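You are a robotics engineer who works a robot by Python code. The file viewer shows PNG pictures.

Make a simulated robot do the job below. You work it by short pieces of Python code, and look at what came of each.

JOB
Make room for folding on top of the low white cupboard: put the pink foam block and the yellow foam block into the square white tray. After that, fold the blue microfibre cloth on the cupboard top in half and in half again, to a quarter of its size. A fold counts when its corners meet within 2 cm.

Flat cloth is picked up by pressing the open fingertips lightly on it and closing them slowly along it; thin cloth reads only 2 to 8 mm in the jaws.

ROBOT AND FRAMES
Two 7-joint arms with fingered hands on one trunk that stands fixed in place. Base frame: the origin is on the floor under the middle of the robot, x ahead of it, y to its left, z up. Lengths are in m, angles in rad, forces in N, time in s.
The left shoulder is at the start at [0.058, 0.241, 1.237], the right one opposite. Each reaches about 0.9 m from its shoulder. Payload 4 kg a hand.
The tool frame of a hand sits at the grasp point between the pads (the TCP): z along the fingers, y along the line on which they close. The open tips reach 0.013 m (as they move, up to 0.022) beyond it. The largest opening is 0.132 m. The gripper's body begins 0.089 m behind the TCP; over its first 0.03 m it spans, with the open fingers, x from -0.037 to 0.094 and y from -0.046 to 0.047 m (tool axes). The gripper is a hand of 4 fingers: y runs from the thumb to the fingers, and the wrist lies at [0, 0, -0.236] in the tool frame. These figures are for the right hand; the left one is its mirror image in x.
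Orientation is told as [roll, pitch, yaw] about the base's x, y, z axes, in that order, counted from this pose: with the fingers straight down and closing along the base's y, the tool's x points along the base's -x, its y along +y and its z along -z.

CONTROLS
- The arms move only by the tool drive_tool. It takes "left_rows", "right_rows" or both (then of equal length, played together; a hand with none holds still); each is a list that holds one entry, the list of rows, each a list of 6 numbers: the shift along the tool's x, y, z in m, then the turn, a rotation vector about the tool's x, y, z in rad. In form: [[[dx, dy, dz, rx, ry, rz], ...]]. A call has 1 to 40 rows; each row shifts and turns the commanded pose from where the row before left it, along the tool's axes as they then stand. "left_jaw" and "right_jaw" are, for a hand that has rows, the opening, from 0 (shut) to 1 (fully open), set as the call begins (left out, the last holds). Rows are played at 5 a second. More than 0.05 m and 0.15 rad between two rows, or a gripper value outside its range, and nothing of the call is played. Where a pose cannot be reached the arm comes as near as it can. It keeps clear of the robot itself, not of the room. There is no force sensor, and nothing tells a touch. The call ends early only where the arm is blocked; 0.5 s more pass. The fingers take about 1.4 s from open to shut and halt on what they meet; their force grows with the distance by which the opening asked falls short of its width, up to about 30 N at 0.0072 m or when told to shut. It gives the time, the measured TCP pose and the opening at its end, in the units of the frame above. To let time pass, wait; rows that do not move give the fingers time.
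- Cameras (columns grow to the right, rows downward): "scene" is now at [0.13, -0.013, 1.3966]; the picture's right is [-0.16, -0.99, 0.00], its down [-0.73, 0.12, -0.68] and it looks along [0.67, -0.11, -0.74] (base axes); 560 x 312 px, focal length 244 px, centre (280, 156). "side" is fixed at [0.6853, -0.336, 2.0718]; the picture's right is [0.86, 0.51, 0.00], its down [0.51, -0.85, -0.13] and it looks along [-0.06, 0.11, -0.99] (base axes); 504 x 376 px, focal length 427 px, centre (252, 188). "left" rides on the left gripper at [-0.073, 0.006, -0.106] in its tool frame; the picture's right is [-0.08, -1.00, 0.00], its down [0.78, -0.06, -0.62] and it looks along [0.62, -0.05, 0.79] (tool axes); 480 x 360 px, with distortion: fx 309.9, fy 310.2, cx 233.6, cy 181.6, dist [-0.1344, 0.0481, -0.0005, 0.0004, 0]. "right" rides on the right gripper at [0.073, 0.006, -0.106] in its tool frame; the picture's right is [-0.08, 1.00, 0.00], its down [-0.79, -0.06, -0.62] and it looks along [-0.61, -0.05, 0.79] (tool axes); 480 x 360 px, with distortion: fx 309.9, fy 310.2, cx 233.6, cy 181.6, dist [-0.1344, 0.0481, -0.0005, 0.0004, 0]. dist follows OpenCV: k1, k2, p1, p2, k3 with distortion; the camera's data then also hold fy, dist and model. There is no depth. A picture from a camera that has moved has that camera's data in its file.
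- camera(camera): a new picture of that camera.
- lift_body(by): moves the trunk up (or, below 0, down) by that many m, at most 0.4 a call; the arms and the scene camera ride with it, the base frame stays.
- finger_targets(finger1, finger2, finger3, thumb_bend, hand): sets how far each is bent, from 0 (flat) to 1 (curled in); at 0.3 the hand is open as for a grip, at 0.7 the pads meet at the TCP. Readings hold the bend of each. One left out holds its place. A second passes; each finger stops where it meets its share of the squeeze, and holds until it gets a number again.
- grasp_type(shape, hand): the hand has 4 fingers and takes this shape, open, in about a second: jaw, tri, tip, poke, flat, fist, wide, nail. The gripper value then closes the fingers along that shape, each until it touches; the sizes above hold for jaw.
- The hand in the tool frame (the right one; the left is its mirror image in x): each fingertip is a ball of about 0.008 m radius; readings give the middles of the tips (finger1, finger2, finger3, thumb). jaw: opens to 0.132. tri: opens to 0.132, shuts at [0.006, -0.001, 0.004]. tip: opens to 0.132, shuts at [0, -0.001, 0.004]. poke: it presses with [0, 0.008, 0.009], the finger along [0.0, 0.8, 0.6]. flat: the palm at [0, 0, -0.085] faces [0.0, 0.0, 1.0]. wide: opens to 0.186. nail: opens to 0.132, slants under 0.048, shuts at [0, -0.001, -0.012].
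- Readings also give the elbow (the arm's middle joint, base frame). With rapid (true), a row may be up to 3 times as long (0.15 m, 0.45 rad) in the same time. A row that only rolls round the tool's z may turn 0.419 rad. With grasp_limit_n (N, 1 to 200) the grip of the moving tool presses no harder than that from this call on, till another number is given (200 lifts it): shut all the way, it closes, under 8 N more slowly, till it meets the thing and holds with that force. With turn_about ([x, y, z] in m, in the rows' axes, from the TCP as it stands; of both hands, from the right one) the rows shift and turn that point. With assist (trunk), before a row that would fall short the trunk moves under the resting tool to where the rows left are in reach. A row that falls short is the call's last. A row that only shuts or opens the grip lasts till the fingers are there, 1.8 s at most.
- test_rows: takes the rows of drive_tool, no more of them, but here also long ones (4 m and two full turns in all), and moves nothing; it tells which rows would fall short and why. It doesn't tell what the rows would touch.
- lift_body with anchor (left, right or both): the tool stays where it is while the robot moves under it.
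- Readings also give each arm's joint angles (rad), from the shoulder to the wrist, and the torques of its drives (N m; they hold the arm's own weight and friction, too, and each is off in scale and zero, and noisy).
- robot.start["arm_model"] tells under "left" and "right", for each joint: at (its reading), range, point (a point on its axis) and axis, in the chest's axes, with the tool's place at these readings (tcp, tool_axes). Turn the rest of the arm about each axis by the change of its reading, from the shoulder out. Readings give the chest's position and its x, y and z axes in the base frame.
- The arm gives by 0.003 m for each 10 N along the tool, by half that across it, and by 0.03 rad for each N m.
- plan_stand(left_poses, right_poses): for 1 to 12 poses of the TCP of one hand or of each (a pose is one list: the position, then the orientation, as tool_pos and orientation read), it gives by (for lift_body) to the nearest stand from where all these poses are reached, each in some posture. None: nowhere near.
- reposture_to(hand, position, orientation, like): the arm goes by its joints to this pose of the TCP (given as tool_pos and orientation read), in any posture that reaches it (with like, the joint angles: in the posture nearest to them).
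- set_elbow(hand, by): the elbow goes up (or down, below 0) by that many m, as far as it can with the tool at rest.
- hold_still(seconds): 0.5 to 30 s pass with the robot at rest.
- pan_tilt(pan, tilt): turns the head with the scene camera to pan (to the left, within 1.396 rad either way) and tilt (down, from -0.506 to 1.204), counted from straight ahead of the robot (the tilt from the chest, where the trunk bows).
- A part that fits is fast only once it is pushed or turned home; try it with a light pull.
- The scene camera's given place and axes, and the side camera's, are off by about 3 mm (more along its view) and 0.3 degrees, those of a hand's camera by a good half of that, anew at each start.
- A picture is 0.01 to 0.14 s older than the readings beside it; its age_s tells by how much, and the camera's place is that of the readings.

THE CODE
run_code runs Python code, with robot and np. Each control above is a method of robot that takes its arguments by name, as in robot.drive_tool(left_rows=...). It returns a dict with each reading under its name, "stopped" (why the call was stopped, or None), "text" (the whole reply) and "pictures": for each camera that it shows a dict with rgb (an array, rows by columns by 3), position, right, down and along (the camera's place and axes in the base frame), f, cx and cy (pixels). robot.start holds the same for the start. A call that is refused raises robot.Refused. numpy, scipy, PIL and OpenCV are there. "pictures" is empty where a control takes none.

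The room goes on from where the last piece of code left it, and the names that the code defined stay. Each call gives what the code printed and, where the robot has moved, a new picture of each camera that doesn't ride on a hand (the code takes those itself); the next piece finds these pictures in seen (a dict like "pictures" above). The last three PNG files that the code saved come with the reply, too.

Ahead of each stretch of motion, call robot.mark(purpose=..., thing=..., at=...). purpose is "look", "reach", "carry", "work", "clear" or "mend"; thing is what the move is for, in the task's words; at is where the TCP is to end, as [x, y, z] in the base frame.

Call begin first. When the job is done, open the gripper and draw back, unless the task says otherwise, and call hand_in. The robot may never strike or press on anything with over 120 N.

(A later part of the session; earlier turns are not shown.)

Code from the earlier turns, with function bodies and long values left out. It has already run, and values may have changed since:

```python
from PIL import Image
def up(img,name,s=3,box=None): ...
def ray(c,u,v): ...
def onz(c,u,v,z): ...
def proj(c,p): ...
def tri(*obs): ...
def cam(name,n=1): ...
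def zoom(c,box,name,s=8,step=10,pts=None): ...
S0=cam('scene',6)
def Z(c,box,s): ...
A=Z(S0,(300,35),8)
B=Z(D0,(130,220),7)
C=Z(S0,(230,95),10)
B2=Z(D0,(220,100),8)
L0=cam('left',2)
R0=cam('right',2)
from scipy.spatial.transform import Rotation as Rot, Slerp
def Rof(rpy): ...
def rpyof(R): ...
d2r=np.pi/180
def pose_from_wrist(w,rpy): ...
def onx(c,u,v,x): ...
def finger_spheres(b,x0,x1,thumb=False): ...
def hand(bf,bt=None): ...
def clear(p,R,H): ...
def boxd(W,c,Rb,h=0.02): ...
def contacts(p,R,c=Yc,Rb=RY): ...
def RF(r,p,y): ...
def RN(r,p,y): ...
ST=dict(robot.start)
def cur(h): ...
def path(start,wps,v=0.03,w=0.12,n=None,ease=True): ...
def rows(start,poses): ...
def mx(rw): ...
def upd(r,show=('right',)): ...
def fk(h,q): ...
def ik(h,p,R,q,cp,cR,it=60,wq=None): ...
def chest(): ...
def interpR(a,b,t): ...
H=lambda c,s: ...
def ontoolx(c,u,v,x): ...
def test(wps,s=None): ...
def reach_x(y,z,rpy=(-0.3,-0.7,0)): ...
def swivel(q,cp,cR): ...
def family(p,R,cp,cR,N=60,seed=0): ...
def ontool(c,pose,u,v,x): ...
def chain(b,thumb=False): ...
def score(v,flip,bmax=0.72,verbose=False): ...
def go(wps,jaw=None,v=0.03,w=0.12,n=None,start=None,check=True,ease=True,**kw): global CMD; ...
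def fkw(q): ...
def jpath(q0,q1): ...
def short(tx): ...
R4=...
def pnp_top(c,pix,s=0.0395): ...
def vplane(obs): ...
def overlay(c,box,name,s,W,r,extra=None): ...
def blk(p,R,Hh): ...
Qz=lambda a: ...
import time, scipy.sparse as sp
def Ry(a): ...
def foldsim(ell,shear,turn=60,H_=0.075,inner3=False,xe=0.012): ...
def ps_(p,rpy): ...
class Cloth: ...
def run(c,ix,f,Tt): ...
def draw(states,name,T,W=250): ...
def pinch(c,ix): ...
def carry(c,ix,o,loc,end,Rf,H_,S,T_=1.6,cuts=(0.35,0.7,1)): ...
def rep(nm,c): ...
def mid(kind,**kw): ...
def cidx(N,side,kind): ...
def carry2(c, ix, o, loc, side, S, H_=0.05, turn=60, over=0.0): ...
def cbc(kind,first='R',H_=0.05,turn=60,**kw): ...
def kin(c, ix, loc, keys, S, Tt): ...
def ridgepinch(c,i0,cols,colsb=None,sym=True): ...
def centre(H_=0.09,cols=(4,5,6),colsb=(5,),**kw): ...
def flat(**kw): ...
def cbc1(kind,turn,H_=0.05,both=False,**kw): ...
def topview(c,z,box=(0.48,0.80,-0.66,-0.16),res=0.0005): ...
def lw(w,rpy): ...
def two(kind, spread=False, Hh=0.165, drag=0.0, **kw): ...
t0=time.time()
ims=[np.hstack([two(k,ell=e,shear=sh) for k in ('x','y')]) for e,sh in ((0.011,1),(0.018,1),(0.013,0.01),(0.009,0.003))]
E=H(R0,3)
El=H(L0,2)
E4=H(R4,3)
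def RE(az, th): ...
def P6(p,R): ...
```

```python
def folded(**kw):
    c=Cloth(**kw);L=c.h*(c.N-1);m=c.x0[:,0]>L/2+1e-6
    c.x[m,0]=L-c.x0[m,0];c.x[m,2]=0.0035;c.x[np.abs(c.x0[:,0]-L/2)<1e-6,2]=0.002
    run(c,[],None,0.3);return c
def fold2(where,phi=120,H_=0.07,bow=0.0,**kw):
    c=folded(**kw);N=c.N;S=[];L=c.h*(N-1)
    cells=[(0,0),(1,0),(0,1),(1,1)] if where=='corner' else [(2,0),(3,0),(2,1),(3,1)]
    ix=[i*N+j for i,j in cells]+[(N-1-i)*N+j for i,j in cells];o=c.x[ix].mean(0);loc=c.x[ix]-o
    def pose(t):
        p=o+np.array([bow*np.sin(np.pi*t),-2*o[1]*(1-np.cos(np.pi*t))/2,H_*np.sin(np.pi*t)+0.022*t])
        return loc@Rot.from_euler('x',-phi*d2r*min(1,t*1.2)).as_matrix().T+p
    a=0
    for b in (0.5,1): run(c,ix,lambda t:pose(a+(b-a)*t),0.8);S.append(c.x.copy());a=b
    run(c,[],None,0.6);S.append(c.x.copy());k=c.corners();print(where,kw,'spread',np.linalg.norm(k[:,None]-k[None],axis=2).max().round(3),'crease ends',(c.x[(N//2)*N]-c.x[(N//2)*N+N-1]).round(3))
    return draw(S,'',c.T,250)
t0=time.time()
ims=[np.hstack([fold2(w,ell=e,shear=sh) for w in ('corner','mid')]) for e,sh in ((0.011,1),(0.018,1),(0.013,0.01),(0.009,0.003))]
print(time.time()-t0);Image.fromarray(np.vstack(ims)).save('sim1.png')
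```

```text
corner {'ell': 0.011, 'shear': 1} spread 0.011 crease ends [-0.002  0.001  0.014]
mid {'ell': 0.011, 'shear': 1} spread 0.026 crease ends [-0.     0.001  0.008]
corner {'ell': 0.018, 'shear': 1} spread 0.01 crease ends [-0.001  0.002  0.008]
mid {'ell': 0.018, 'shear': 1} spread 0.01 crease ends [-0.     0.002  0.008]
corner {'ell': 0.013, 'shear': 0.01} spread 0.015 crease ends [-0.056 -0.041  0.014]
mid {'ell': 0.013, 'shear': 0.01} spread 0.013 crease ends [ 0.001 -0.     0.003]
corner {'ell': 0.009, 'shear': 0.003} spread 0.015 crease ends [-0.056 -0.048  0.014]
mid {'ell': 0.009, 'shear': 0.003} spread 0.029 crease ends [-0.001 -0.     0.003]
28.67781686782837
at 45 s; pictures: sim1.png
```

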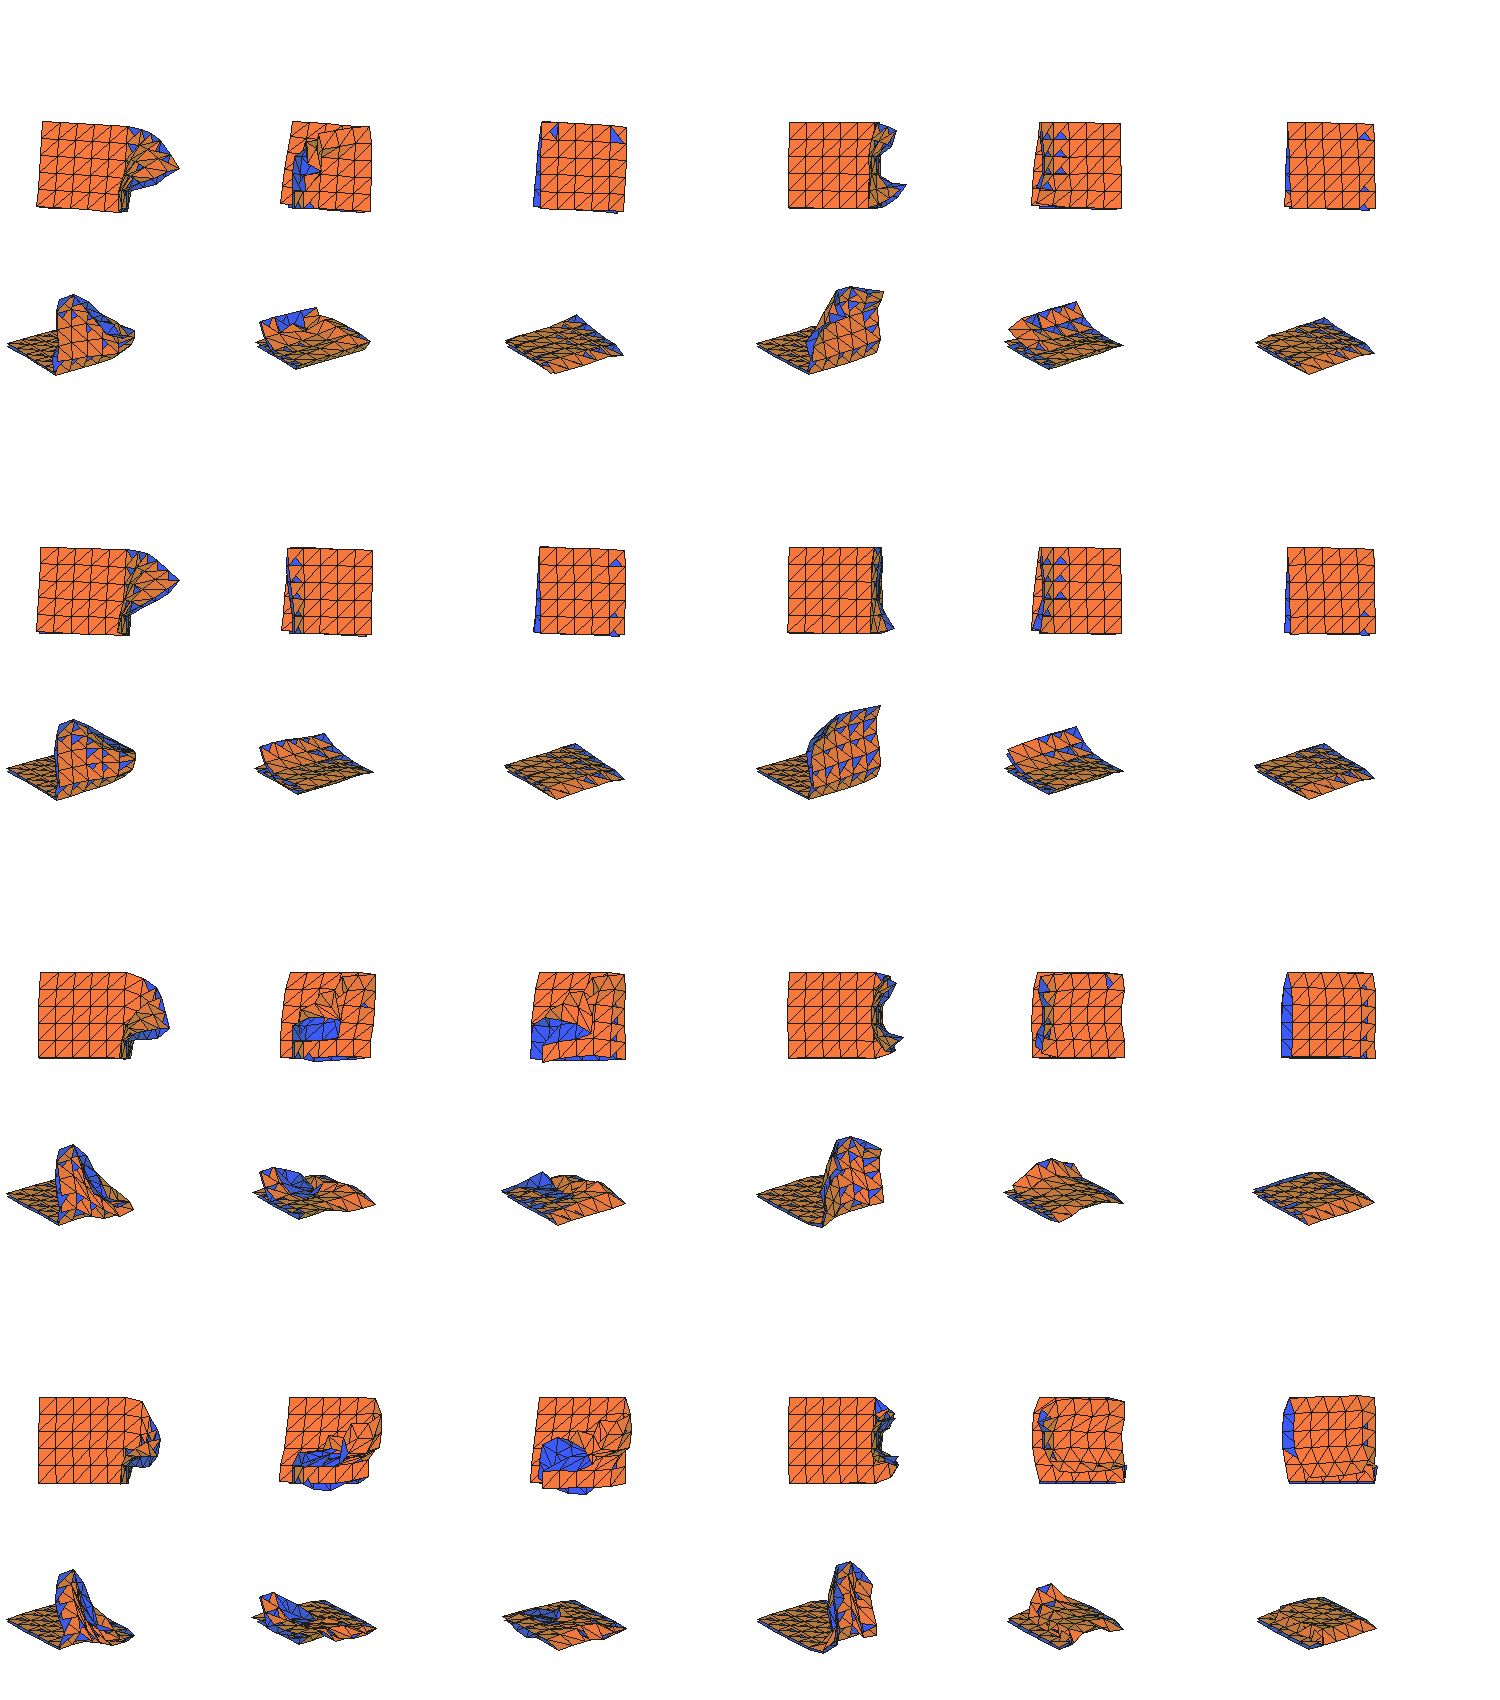

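```python
cp,cR=chest()
def follow(h,q,s,wps,pr=True):
    for g in wps:
        for p,R in path(s,[g],ease=False): q,e=ik(h,p,R,q,cp,cR)
        s=g
        if pr: print(' ',h,g[0].round(3),q.round(2),round(e,4),(cR@fk(h,q)[2][3]+cp).round(2))
    return q
def both(wl,wr,sl=None,sr=None):
    return robot.test_rows(left_rows=[rows(sl or cur('left'),wl)],right_rows=[rows(sr or cur('right'),wr)])['text']
V=lambda *a:np.array(a,float)
for yl,az,th in ((-0.27,-60,65),(-0.24,-55,65),(-0.22,-50,60)):
    yr=yl-0.155
    WL=[(V(0.40,0.15,0.93),RE(20,20)),(V(0.42,-0.05,0.92),RE(-25,45)),(V(0.46,yl+0.04,0.88),RE(az,th)),(V(0.489,yl,0.858),RE(az,th)),(V(0.53,yl,1.04),RE(az-15,th-10)),(V(0.62,yl-0.03,0.96),RE(az-20,th-10)),(V(0.545,yl,0.885),RE(az-20,45))]
    WR=[(V(0.62,-0.2,0.96),RN(0,20,-80)),(V(0.65,-0.42,0.87),RN(0,0,-97)),(V(0.58,yl-0.017,0.87),RN(0,0,-90)),(V(0.489,yr,0.858),RE(35,th)),(V(0.48,yr,1.04),RE(25,th-10)),(V(0.57,yr-0.03,0.96),RE(15,th-10)),(V(0.489,yr,0.875),RE(20,55))]
    print(yl,[l[:330] for l in both(WL,WR).split('\n') if 'fingertips' not in l])
follow('left',ST['left_joint angles'],cur('left'),WL);follow('right',ST['right_joint angles'],cur('right'),WR)
```

```text
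-0.27 ['left hand would fall short: row 1, 2, 3, 4 (row 1: joint 4 at its end (1 is at the shoulder); short by 0.117 m and 1.222 rad; another posture of the arm reaches the last pose; with assist the robot looks for a place from which the rows are in reach)']
-0.24 ['left hand would fall short: row 1, 2, 3, 4 (row 1: joint 4 at its end (1 is at the shoulder); short by 0.117 m and 1.222 rad; another posture of the arm reaches the last pose; with assist the robot looks for a place from which the rows are in reach)']
-0.22 ['left hand would fall short: row 1, 2, 3, 4 (row 1: joint 4 at its end (1 is at the shoulder); short by 0.117 m and 1.222 rad; another posture of the arm reaches the last pose; with assist the robot looks for a place from which the rows are in reach)']
  left [0.4  0.15 0.93] [ 2.71  0.6   1.19  2.51  1.7   1.31 -0.9 ] 0.0514 [0.36 0.41 1.28]
  left [ 0.42 -0.05  0.92] [ 2.63  0.01  1.22  2.51  1.    1.24 -0.84] 0.0124 [0.41 0.22 1.3 ]
  left [ 0.46 -0.18  0.88] [ 2.4  -0.13  0.99  2.27  0.28  1.08 -0.91] 0.0 [0.45 0.17 1.22]
  left [ 0.489 -0.22   0.858] [ 2.33 -0.21  0.96  2.07  0.27  0.99 -0.93] 0.0 [0.45 0.15 1.2 ]
  left [ 0.53 -0.22  1.04] [ 2.97 -0.14  0.86  1.85  0.74 -0.05 -1.15] 0.0137 [0.33 0.17 1.36]
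  left [ 0.62 -0.25  0.96] [ 2.63 -0.23  0.75  1.48  0.62 -0.17 -1.28] 0.0 [0.4  0.14 1.28]
  left [ 0.545 -0.22   0.885] [ 2.57 -0.17  0.83  1.78  0.59  0.11 -1.34] 0.0 [0.42 0.16 1.27]
  right [ 0.62 -0.2   0.96] [ 2.74  0.56  0.57  1.59 -0.48 -1.09  0.19] 0.0 [ 0.36 -0.41  1.28]
  right [ 0.65 -0.42  0.87] [ 2.67  0.62  0.24  1.41 -0.71 -1.02  0.24] 0.0 [ 0.37 -0.43  1.25]
  right [ 0.58  -0.237  0.87 ] [ 2.8   0.36  0.33  1.87 -0.72 -0.79  0.59] 0.0 [ 0.37 -0.35  1.31]
  right [ 0.489 -0.375  0.858] [ 2.88  0.6  -0.75  2.29 -1.54  1.11  0.03] 0.0 [ 0.31 -0.45  1.29]
  right [ 0.48  -0.375  1.04 ] [ 2.97 -0.24 -1.19  2.4  -1.65  1.48  0.75] 0.0001 [ 0.32 -0.19  1.37]
  right [ 0.57  -0.405  0.96 ] [ 2.73 -0.17 -0.97  2.28 -1.23  1.32  0.79] 0.0 [ 0.39 -0.21  1.32]
  right [ 0.489 -0.375  0.875] [ 2.55  0.08 -0.88  2.49 -1.12  1.57  0.23] 0.0 [ 0.43 -0.29  1.27]
at 45 s; pictures: scene, side
```

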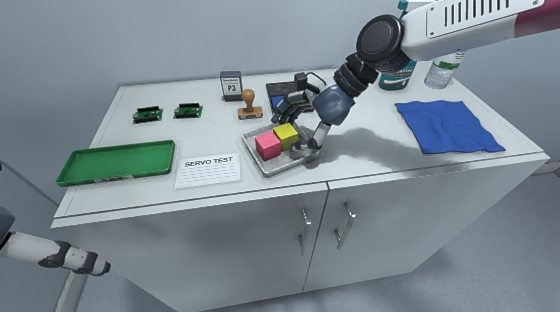

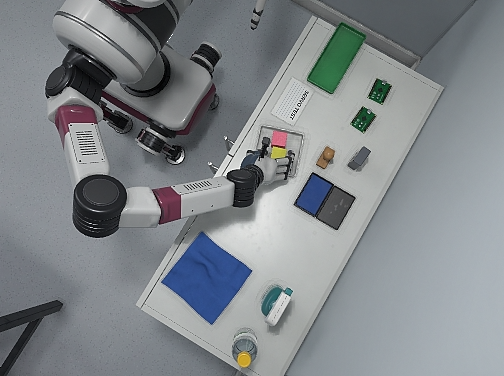

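```python
for yl,az,th in ((-0.28,-60,70),(-0.25,-55,65),(-0.22,-50,60)):
    yr=yl-0.155
    WL=[(V(0.45,0.24,0.96),RE(70,0)),(V(0.49,0.10,0.97),RE(0,15)),(V(0.48,-0.07,0.94),RE(-40,45)),(V(0.46,yl+0.04,0.88),RE(az,th)),(V(0.489,yl,0.858),RE(az,th)),(V(0.53,yl,1.04),RE(az-10,th+10)),(V(0.62,yl-0.03,0.96),RE(az-15,th)),(V(0.545,yl,0.885),RE(az-20,50))]
    WR=[(V(0.62,-0.2,0.96),RN(0,20,-80)),(V(0.65,-0.42,0.87),RN(0,0,-97)),(V(0.58,yl-0.017,0.87),RN(0,0,-90)),(V(0.50,yr,0.92),RE(30,40)),(V(0.489,yr,0.858),RE(35,th)),(V(0.48,yr,1.04),RE(25,th)),(V(0.57,yr-0.03,0.96),RE(15,th-10)),(V(0.489,yr,0.875),RE(20,55))]
    print(yl,[l[:330] for l in both(WL,WR).split('\n') if 'fingertips' not in l])
follow('left',ST['left_joint angles'],cur('left'),WL);
```

```text
-0.28 ['every row is in reach']
-0.25 ['every row is in reach']
-0.22 ['every row is in reach']
  left [0.45 0.24 0.96] [ 2.74  1.    1.03  2.28  2.    1.45 -0.78] 0.0 [0.29 0.52 1.22]
  left [0.49 0.1  0.97] [ 2.61  0.59  1.26  2.24  1.8   1.3  -1.58] 0.0 [0.38 0.41 1.26]
  left [ 0.48 -0.07  0.94] [ 2.45  0.29  1.24  2.4   0.92  1.04 -1.42] 0.0 [0.43 0.31 1.24]
  left [ 0.46 -0.18  0.88] [ 2.15  0.01  1.13  2.27  0.3   1.17 -1.24] 0.0 [0.48 0.22 1.15]
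  left [ 0.489 -0.22   0.858] [ 2.1  -0.07  1.12  2.07  0.29  1.07 -1.26] 0.0 [0.48 0.19 1.13]
  left [ 0.53 -0.22  1.04] [ 2.39  0.17  1.28  2.07  0.42  0.67 -1.4 ] 0.0 [0.45 0.27 1.23]
  left [ 0.62 -0.25  0.96] [ 2.39 -0.02  1.02  1.62  0.6   0.21 -1.54] 0.0 [0.45 0.21 1.22]
  left [ 0.545 -0.22   0.885] [ 2.41 -0.03  0.95  1.82  0.61  0.25 -1.55] 0.0 [0.45 0.2  1.23]
at 45 s; pictures: scene, side
```

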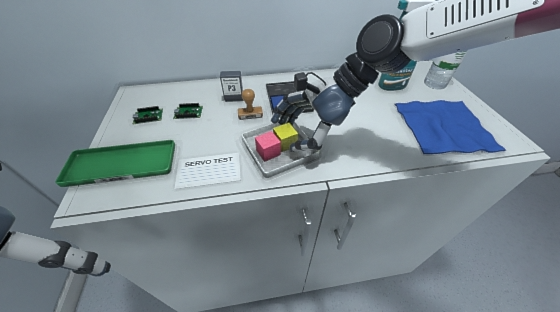

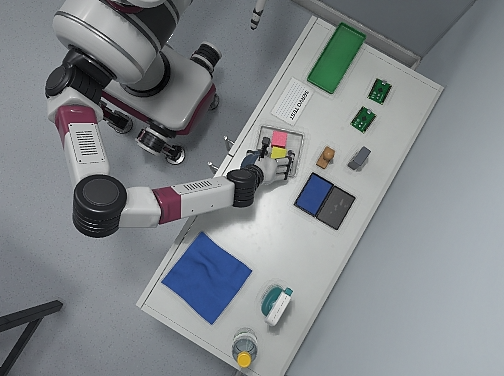

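```python
s=cur('right')
robot.mark(purpose='reach',thing='blue microfibre cloth',at=[0.650,-0.424,0.870])
r=go([(s[0]+[0.002,-0.006,0.045],s[1]),(V(0.63,-0.22,0.95),RE(5,0)@Rot.from_euler('y',0).as_matrix()@np.eye(3)),(V(0.646,-0.385,0.935),RE(-7,0))],v=0.035)
R12=cam('right',3);up(R12['rgb'],'a.png',3)
```

```text
t 48.5 stopped None
right [0.6473, -0.3852, 0.9373] [ -0.5  -0.1 -96.6] gap 0.0611 bend [0.45, 0.45, 0.45, 0.61] 
  q [2.779, 0.553, 0.264, 1.433, -0.661, -1.127, 0.279] elbow [0.3522, -0.4156, 1.2868] 
  tq [15.53, -5.57, 2.72, -4.85, 0.01, 0.02, -0.04]
rows (14, np.float64(0.036), np.float64(0.114)) err [ 0.0013 -0.0002  0.0023] [-0.   0.5  0.4] ["right joints allow a turn about the tool's z of: [3.665, -3.491]"]
at 49 s; pictures: scene, side, a.png
```

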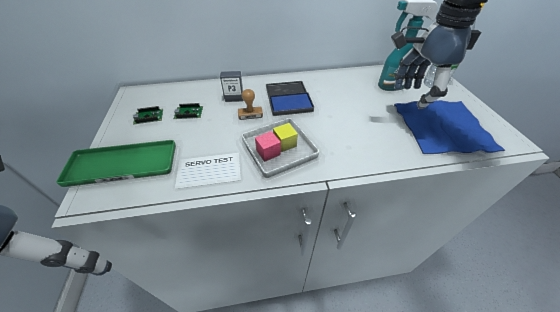

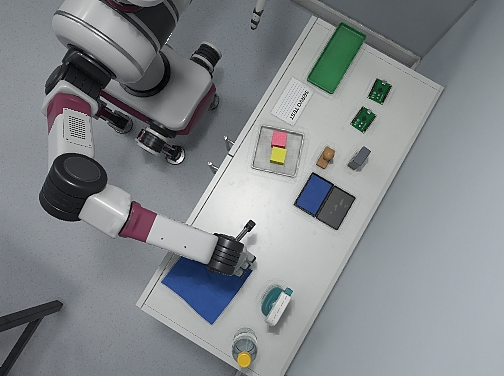

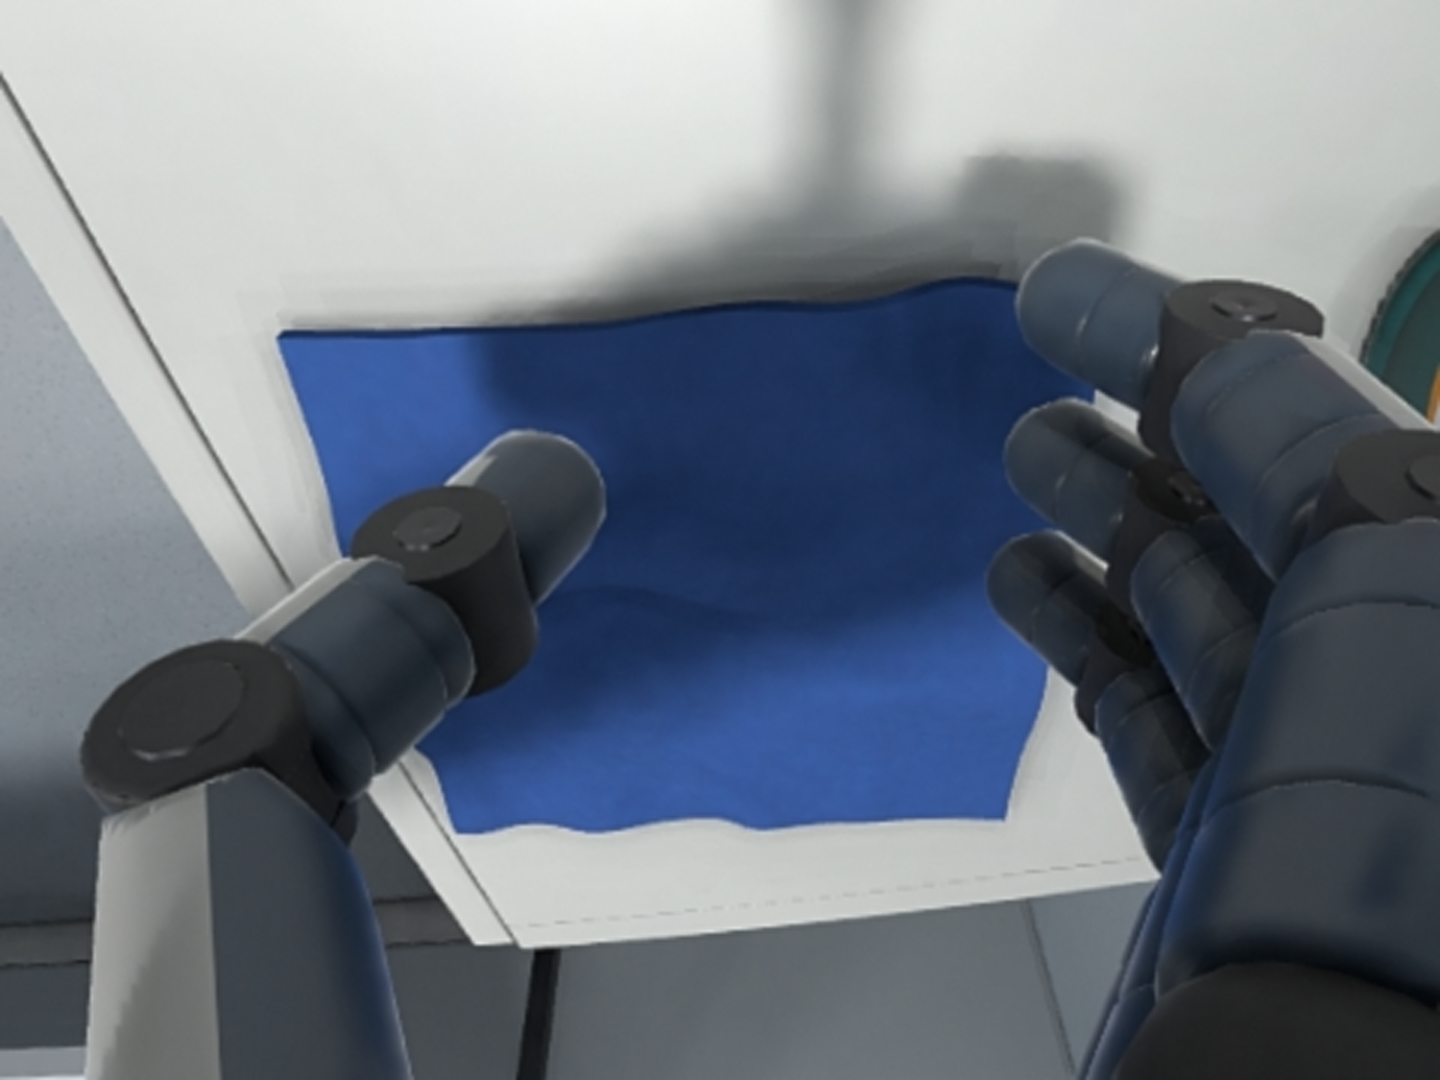

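```python
E=H(R12,3);E0_=H(R0,3)
print('NL top',tri(E(277,338),E0_(724,540)),'NR',tri(E(455,835),E0_(316,528)),'FR',tri(E(1006,820),E0_(379,789)))
print('corner gap',tri(E(518,946),A(1345,997),B(78,617)))
NL=V(0.549,-0.379,0);cu=V(0.992,-0.123,0);cw=V(-0.125,-0.992,0)
pp=NL+0.1065*cu+0.033*cw+V(0,0,0.8695)
Rp=RE(-7,0)@Rot.from_euler('x',-0.4*d2r).as_matrix()
print((Rp@np.array([0,-0.06,0.004]))[2],(Rp@np.array([0,0.06,0.005]))[2])
s=cur('right');ps=path(s,[(pp+V(0,0.003,0.025),Rp)],n=4,ease=False)+[(pp+V(0,0,z),Rp) for z in (0.015,0.008,0.004,0.0015,0)]
r=upd(robot.drive_tool(right_rows=[rows(s,ps)],right_jaw=0.80));CMD=ps[-1];print(cur('right')[0]-pp,r['right_fingertips'])
R13=cam('right',2);up(R13['rgb'],'a.png',3)
```

```text
NL top (array([ 0.5505, -0.3804,  0.858 ]), [0.0011, 0.0011]) NR (array([ 0.5273, -0.5571,  0.8623]), [0.0012, 0.0012]) FR (array([ 0.7088, -0.584 ,  0.862 ]), [0.0007, 0.0007])
corner gap (array([ 0.5162, -0.6479,  0.8543]), [0.0018, 0.0016, 0.0028])
-0.0044187781406992725 -0.004581002535649281
t 50.5 stopped None
right [0.6515, -0.4243, 0.8686] [  0.5  -0.1 -97.2] gap 0.1051 bend [0.38, 0.38, 0.38, 0.38] 
  q [2.663, 0.609, 0.22, 1.405, -0.695, -0.998, 0.225] elbow [0.3701, -0.4328, 1.2546] 
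  tq [15.65, -5.7, 2.61, -4.63, 0.02, 0.16, -0.04]
[ 0.000977   0.0005355 -0.0009   ] [[0.0234, 0.0614, 0.0053], [0.0, 0.061, 0.0057], [-0.0233, 0.061, 0.0056], [0.0001, -0.062, 0.004]]
at 51 s; pictures: scene, side, a.png
```

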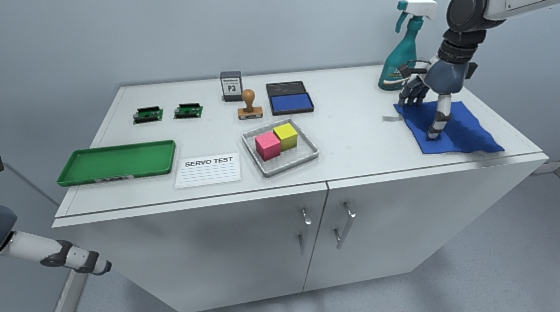

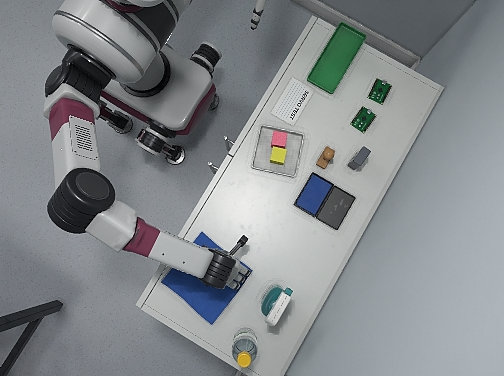

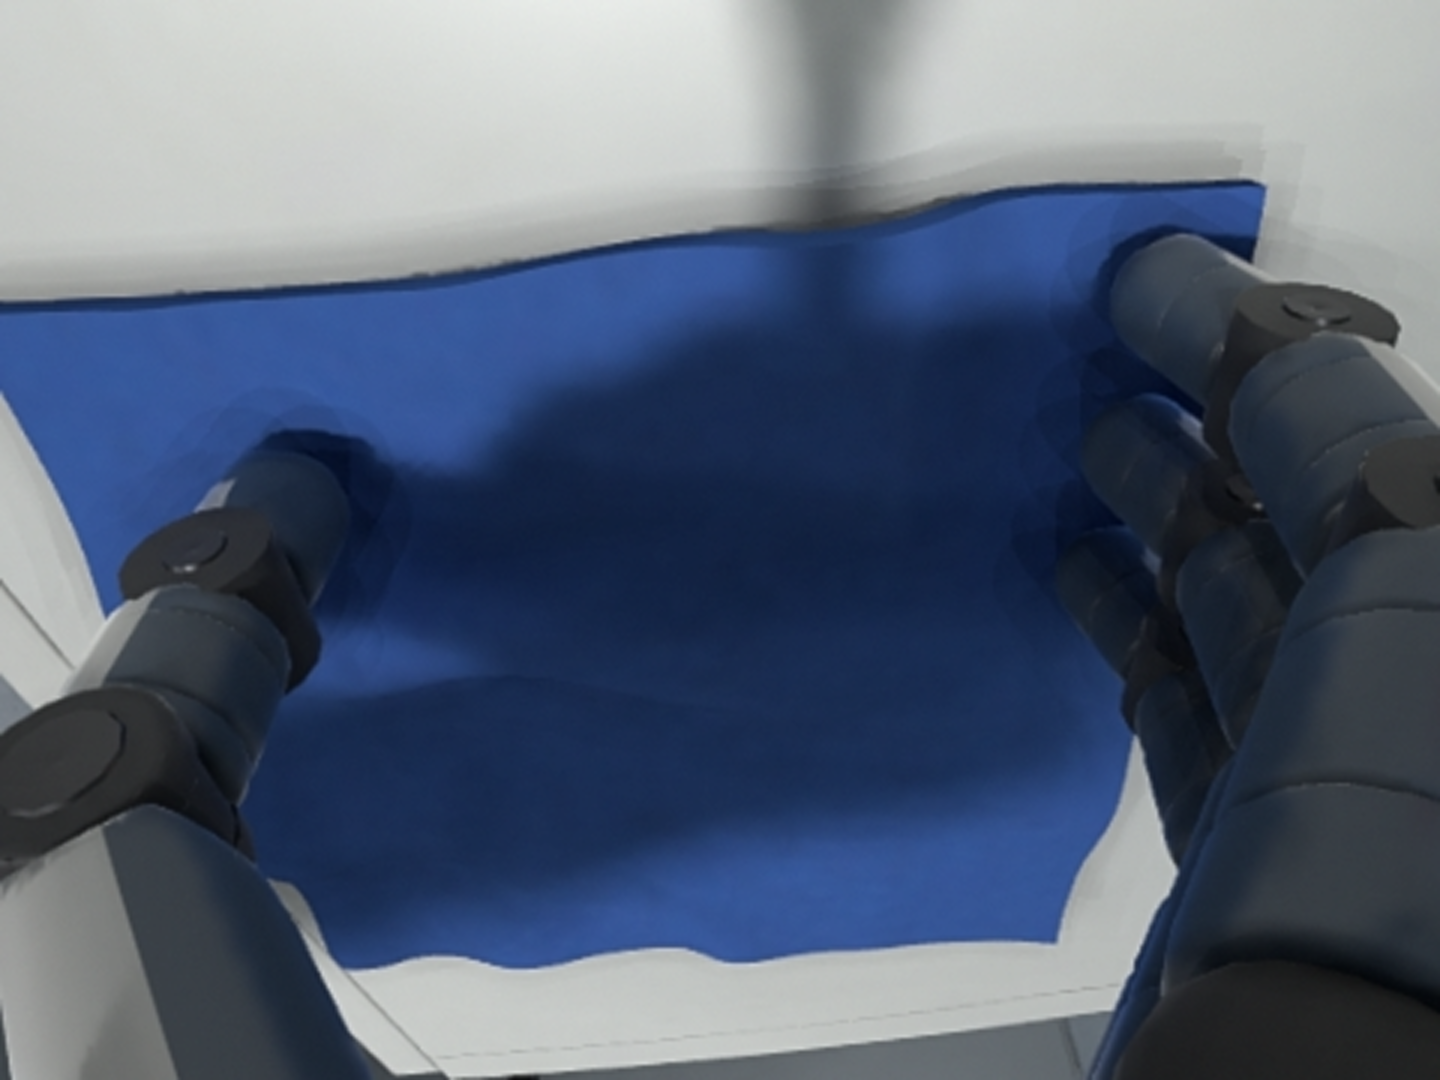

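```python
robot.mark(purpose='work',thing='blue microfibre cloth',at=[0.584,-0.268,0.867])
s=CMD
ps=[(s[0]+V(0,0,-0.002),Rp)]+[(s[0]+V(-0.014*t,0.016*t,-0.002),Rp) for t in (0.2,0.55,1.0)]
r=upd(robot.drive_tool(right_rows=[rows(s,ps)]));CMD=ps[-1];print(cur('right')[0]-CMD[0],r['right_fingertips'])
R14=cam('right',2);up(R14['rgb'],'a.png',2)
```

```text
t 51.8 stopped None
right [0.6365, -0.4099, 0.8668] [  0.5  -0.1 -97.2] gap 0.1059 bend [0.38, 0.38, 0.38, 0.38] 
  q [2.705, 0.597, 0.197, 1.497, -0.705, -0.953, 0.274] elbow [0.3621, -0.4287, 1.2641] 
  tq [15.18, -5.83, 2.91, -4.35, 0.15, 0.06, -0.06]
[-2.3000e-05 -1.0645e-03 -7.0000e-04] [[0.0234, 0.0614, 0.0053], [0.0, 0.061, 0.0057], [-0.0233, 0.061, 0.0056], [0.0009, -0.0611, 0.0035]]
at 52 s; pictures: scene, side, a.png
```

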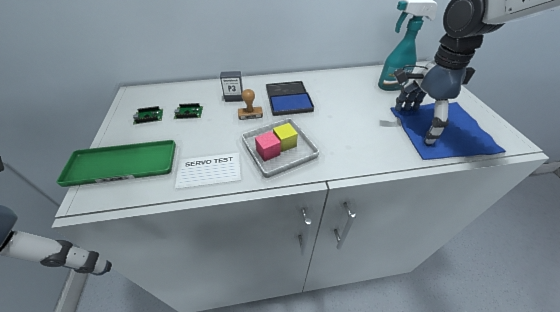

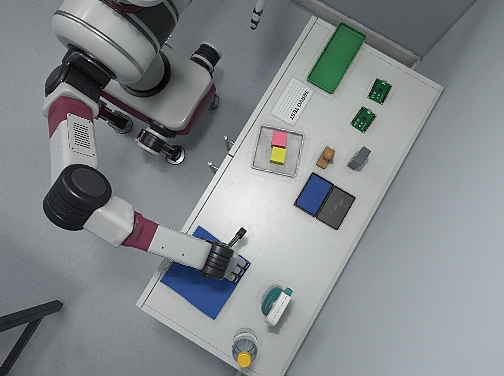

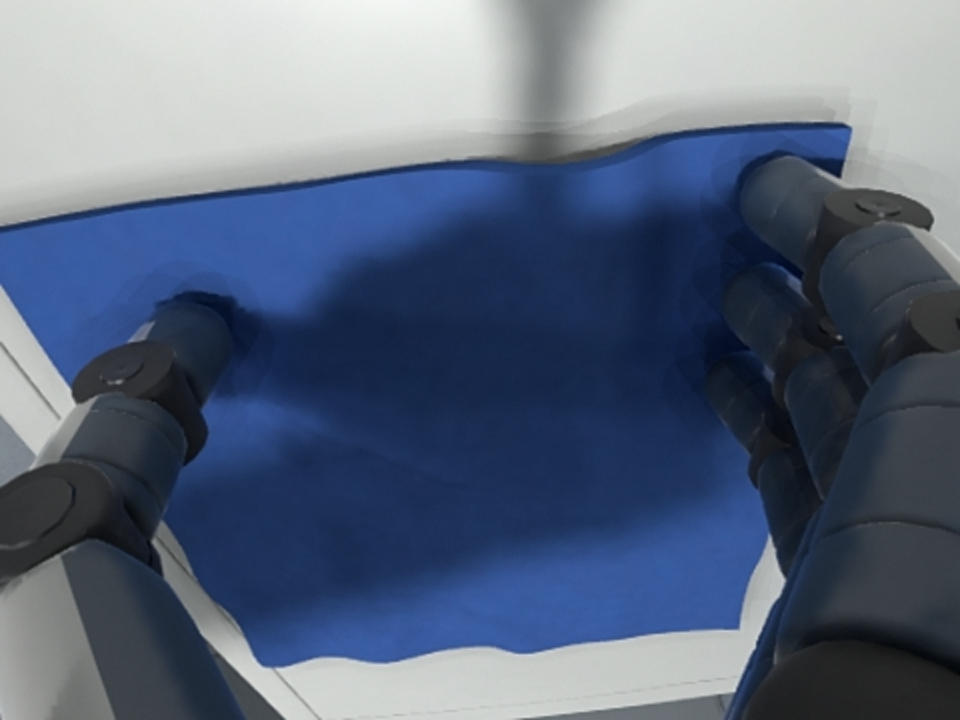

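```python
s=CMD;z=s[0][2]
Rq=lambda a:RE(a,0)@Rot.from_euler('x',-0.4*d2r).as_matrix()
r=go([(V(0.596,-0.365,z),Rq(-5)),(V(0.585,-0.30,z),Rq(-1))],v=0.015,start=s)
R15=cam('right',2);up(R15['rgb'],'a.png',2)
S15=cam('scene',3);zoom(S15,(320,70,500,190),'b.png',8)
D15=cam('side',3);zoom(D15,(140,175,280,320),'c.png',8)
```

```text
t 54.4 stopped None
right [0.5885, -0.3007, 0.8681] [  0.6  -0.3 -91.1] gap 0.106 bend [0.38, 0.38, 0.38, 0.38] 
  q [2.815, 0.466, 0.239, 1.831, -0.754, -0.805, 0.487] elbow [0.3592, -0.3874, 1.3056] 
  tq [13.35, -2.84, 2.67, -4.07, 0.01, 0.15, -0.11]
rows (11, np.float64(0.015), np.float64(0.014)) err [ 0.0035 -0.0007  0.0006] [-0.3 -0.2 -0.1] ["right joints allow a turn about the tool's z of: [3.665, -3.84]"]
at 54 s; pictures: scene, side, a.png, b.png, c.png
```

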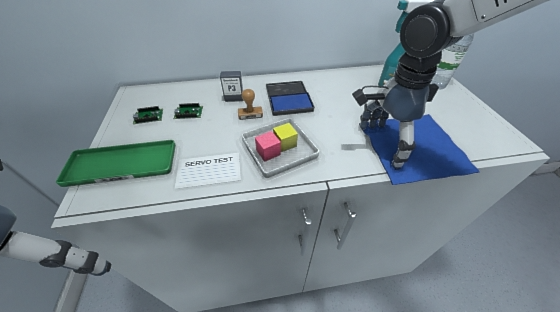

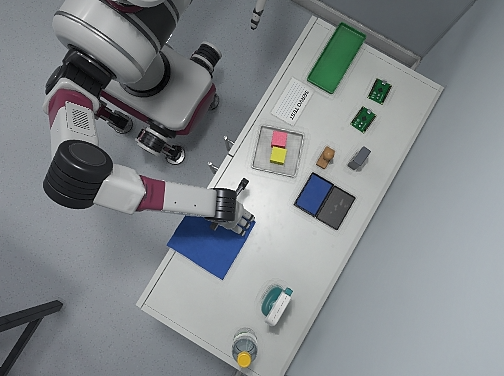

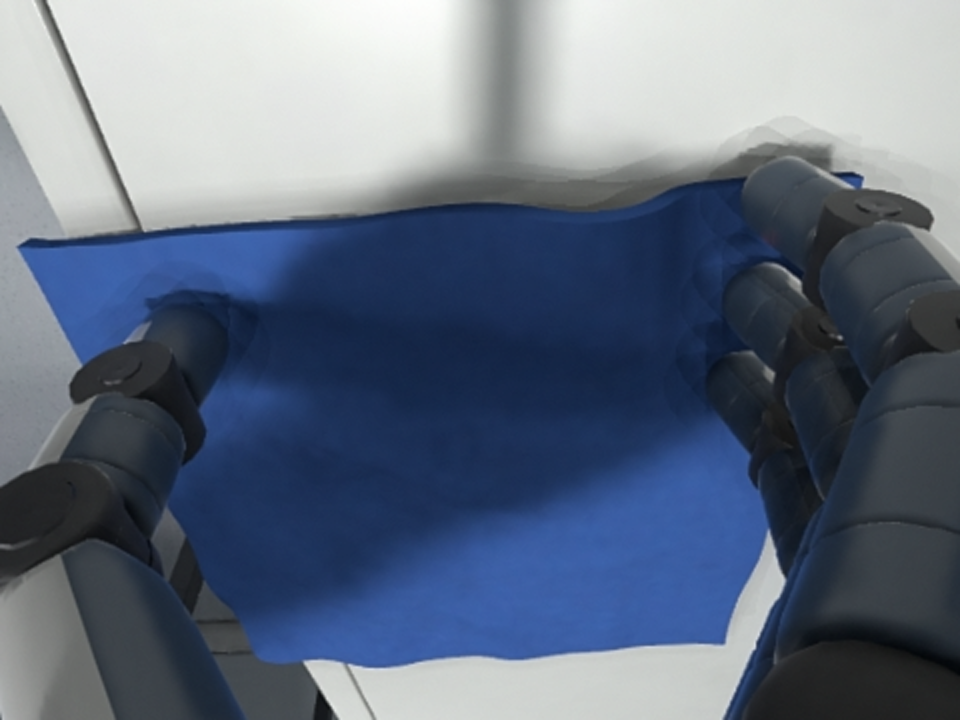

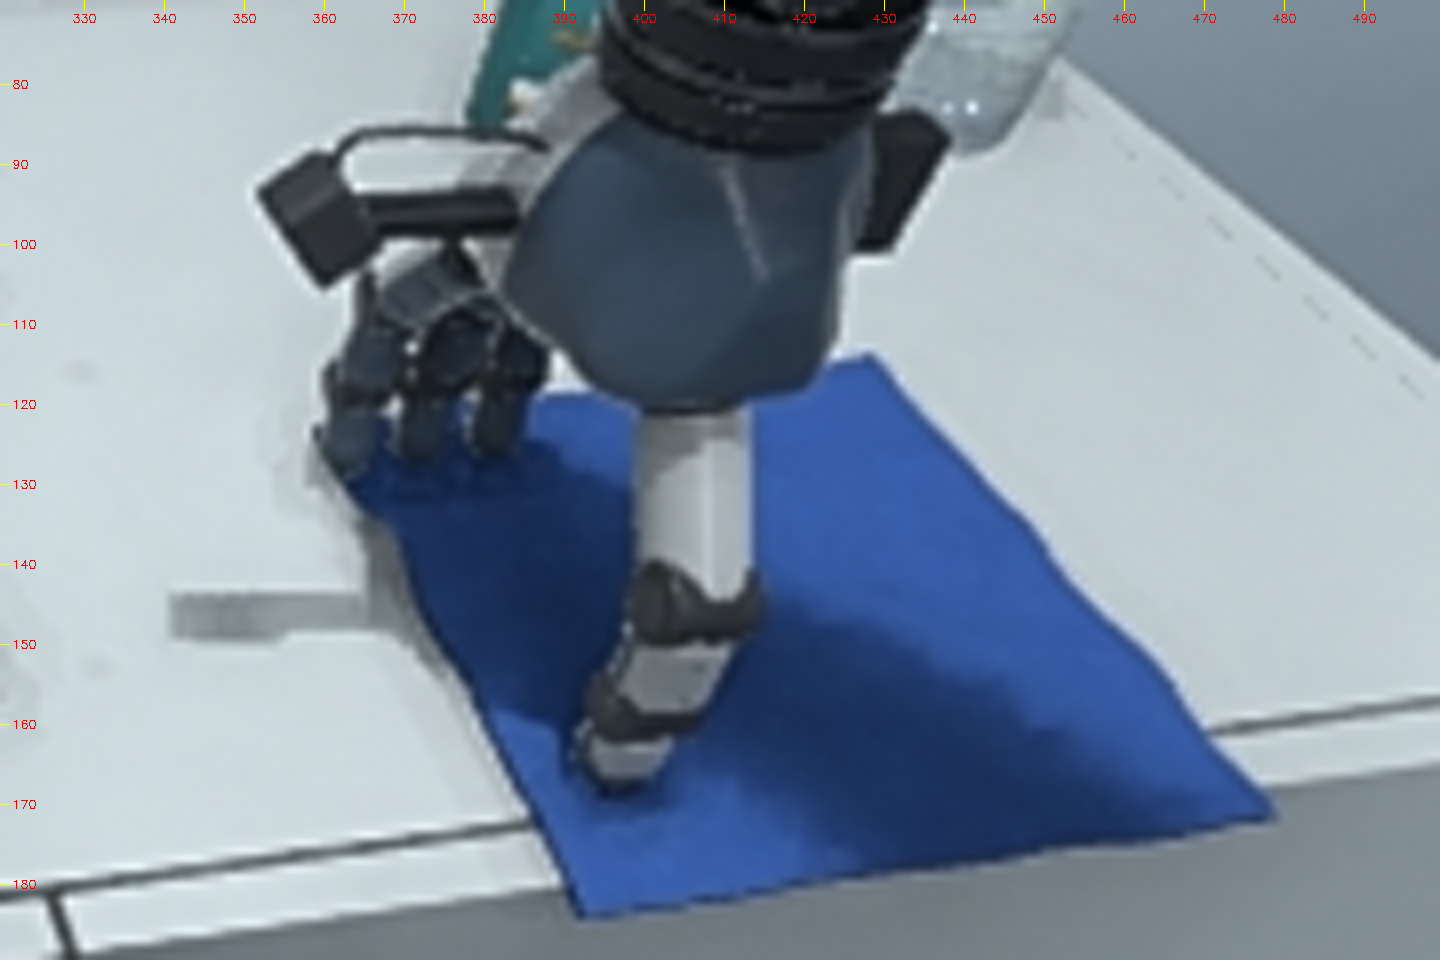

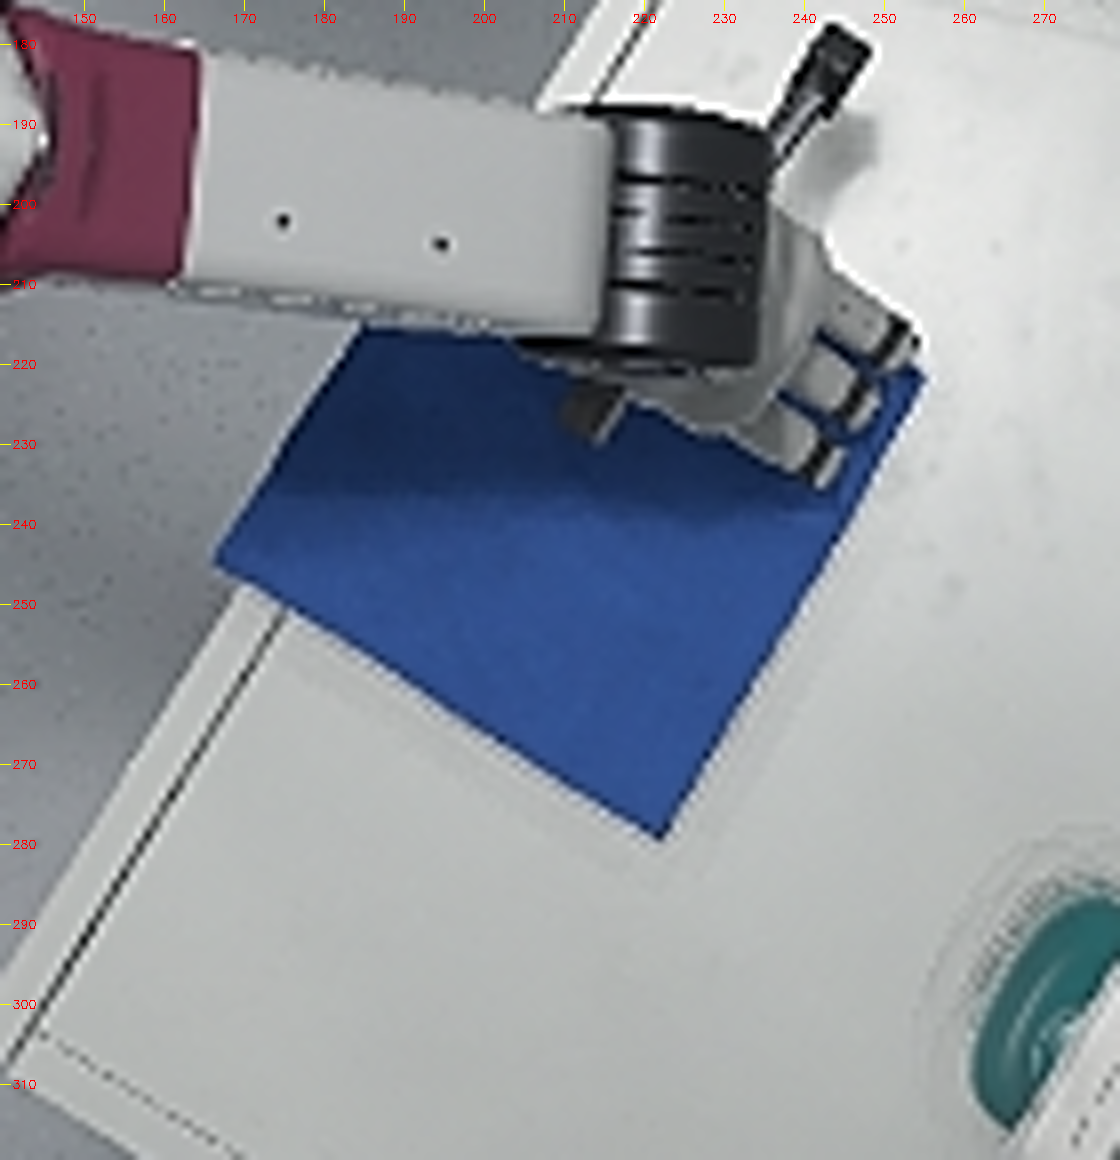

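```python
E=H(R15,2);S=Z(S15,(320,70),8);Dd=Z(D15,(140,175),8)
print('NL',tri(E(17,246),S(580,918)),'NR',tri(E(261,662),S(1279,817),Dd(212,565)),'FR',tri(E(725,644),S(872,353),Dd(662,843)),'FL',tri(E(863,177),S(315,428),Dd(928,376)))
```

```text
NL (array([ 0.4859, -0.2778,  0.8527]), [0.0024, 0.0024]) NR (array([ 0.4841, -0.4655,  0.8568]), [0.0024, 0.0034, 0.0019]) FR (array([ 0.67  , -0.4659,  0.8614]), [0.0019, 0.0027, 0.0019]) FL (array([ 0.6669, -0.2799,  0.8588]), [0.0022, 0.002, 0.0016])
at 54 s; pictures: none, as the robot has not moved
```

```python
s=CMD
r=go([(s[0]+V(-0.004,0.024,-0.0008),Rq(-0.5)),(s[0]+V(-0.0125,0.034,-0.0012),Rq(0))],v=0.012,start=s,n=5)
R16=cam('right',2);up(R16['rgb'],'a.png',2)
S16=cam('scene',3);zoom(S16,(320,70,500,200),'b.png',8)
D16=cam('side',3);zoom(D16,(140,175,280,320),'c.png',8)
```

```text
t 55.9 stopped None
right [0.5739, -0.266, 0.8654] [  0.7  -0.4 -90.2] gap 0.1068 bend [0.38, 0.38, 0.38, 0.38] 
  q [2.826, 0.398, 0.264, 1.899, -0.74, -0.754, 0.553] elbow [0.36, -0.3643, 1.3177] 
  tq [12.31, -1.75, 2.02, -3.74, 0.17, -0.15, -0.1]
rows (5, np.float64(0.011), np.float64(0.006)) err [ 0.0014  0.     -0.0009] [-0.4 -0.3 -0.2] ["right joints allow a turn about the tool's z of: [3.491, -3.84]"]
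at 56 s; pictures: scene, side, a.png, b.png, c.png
```

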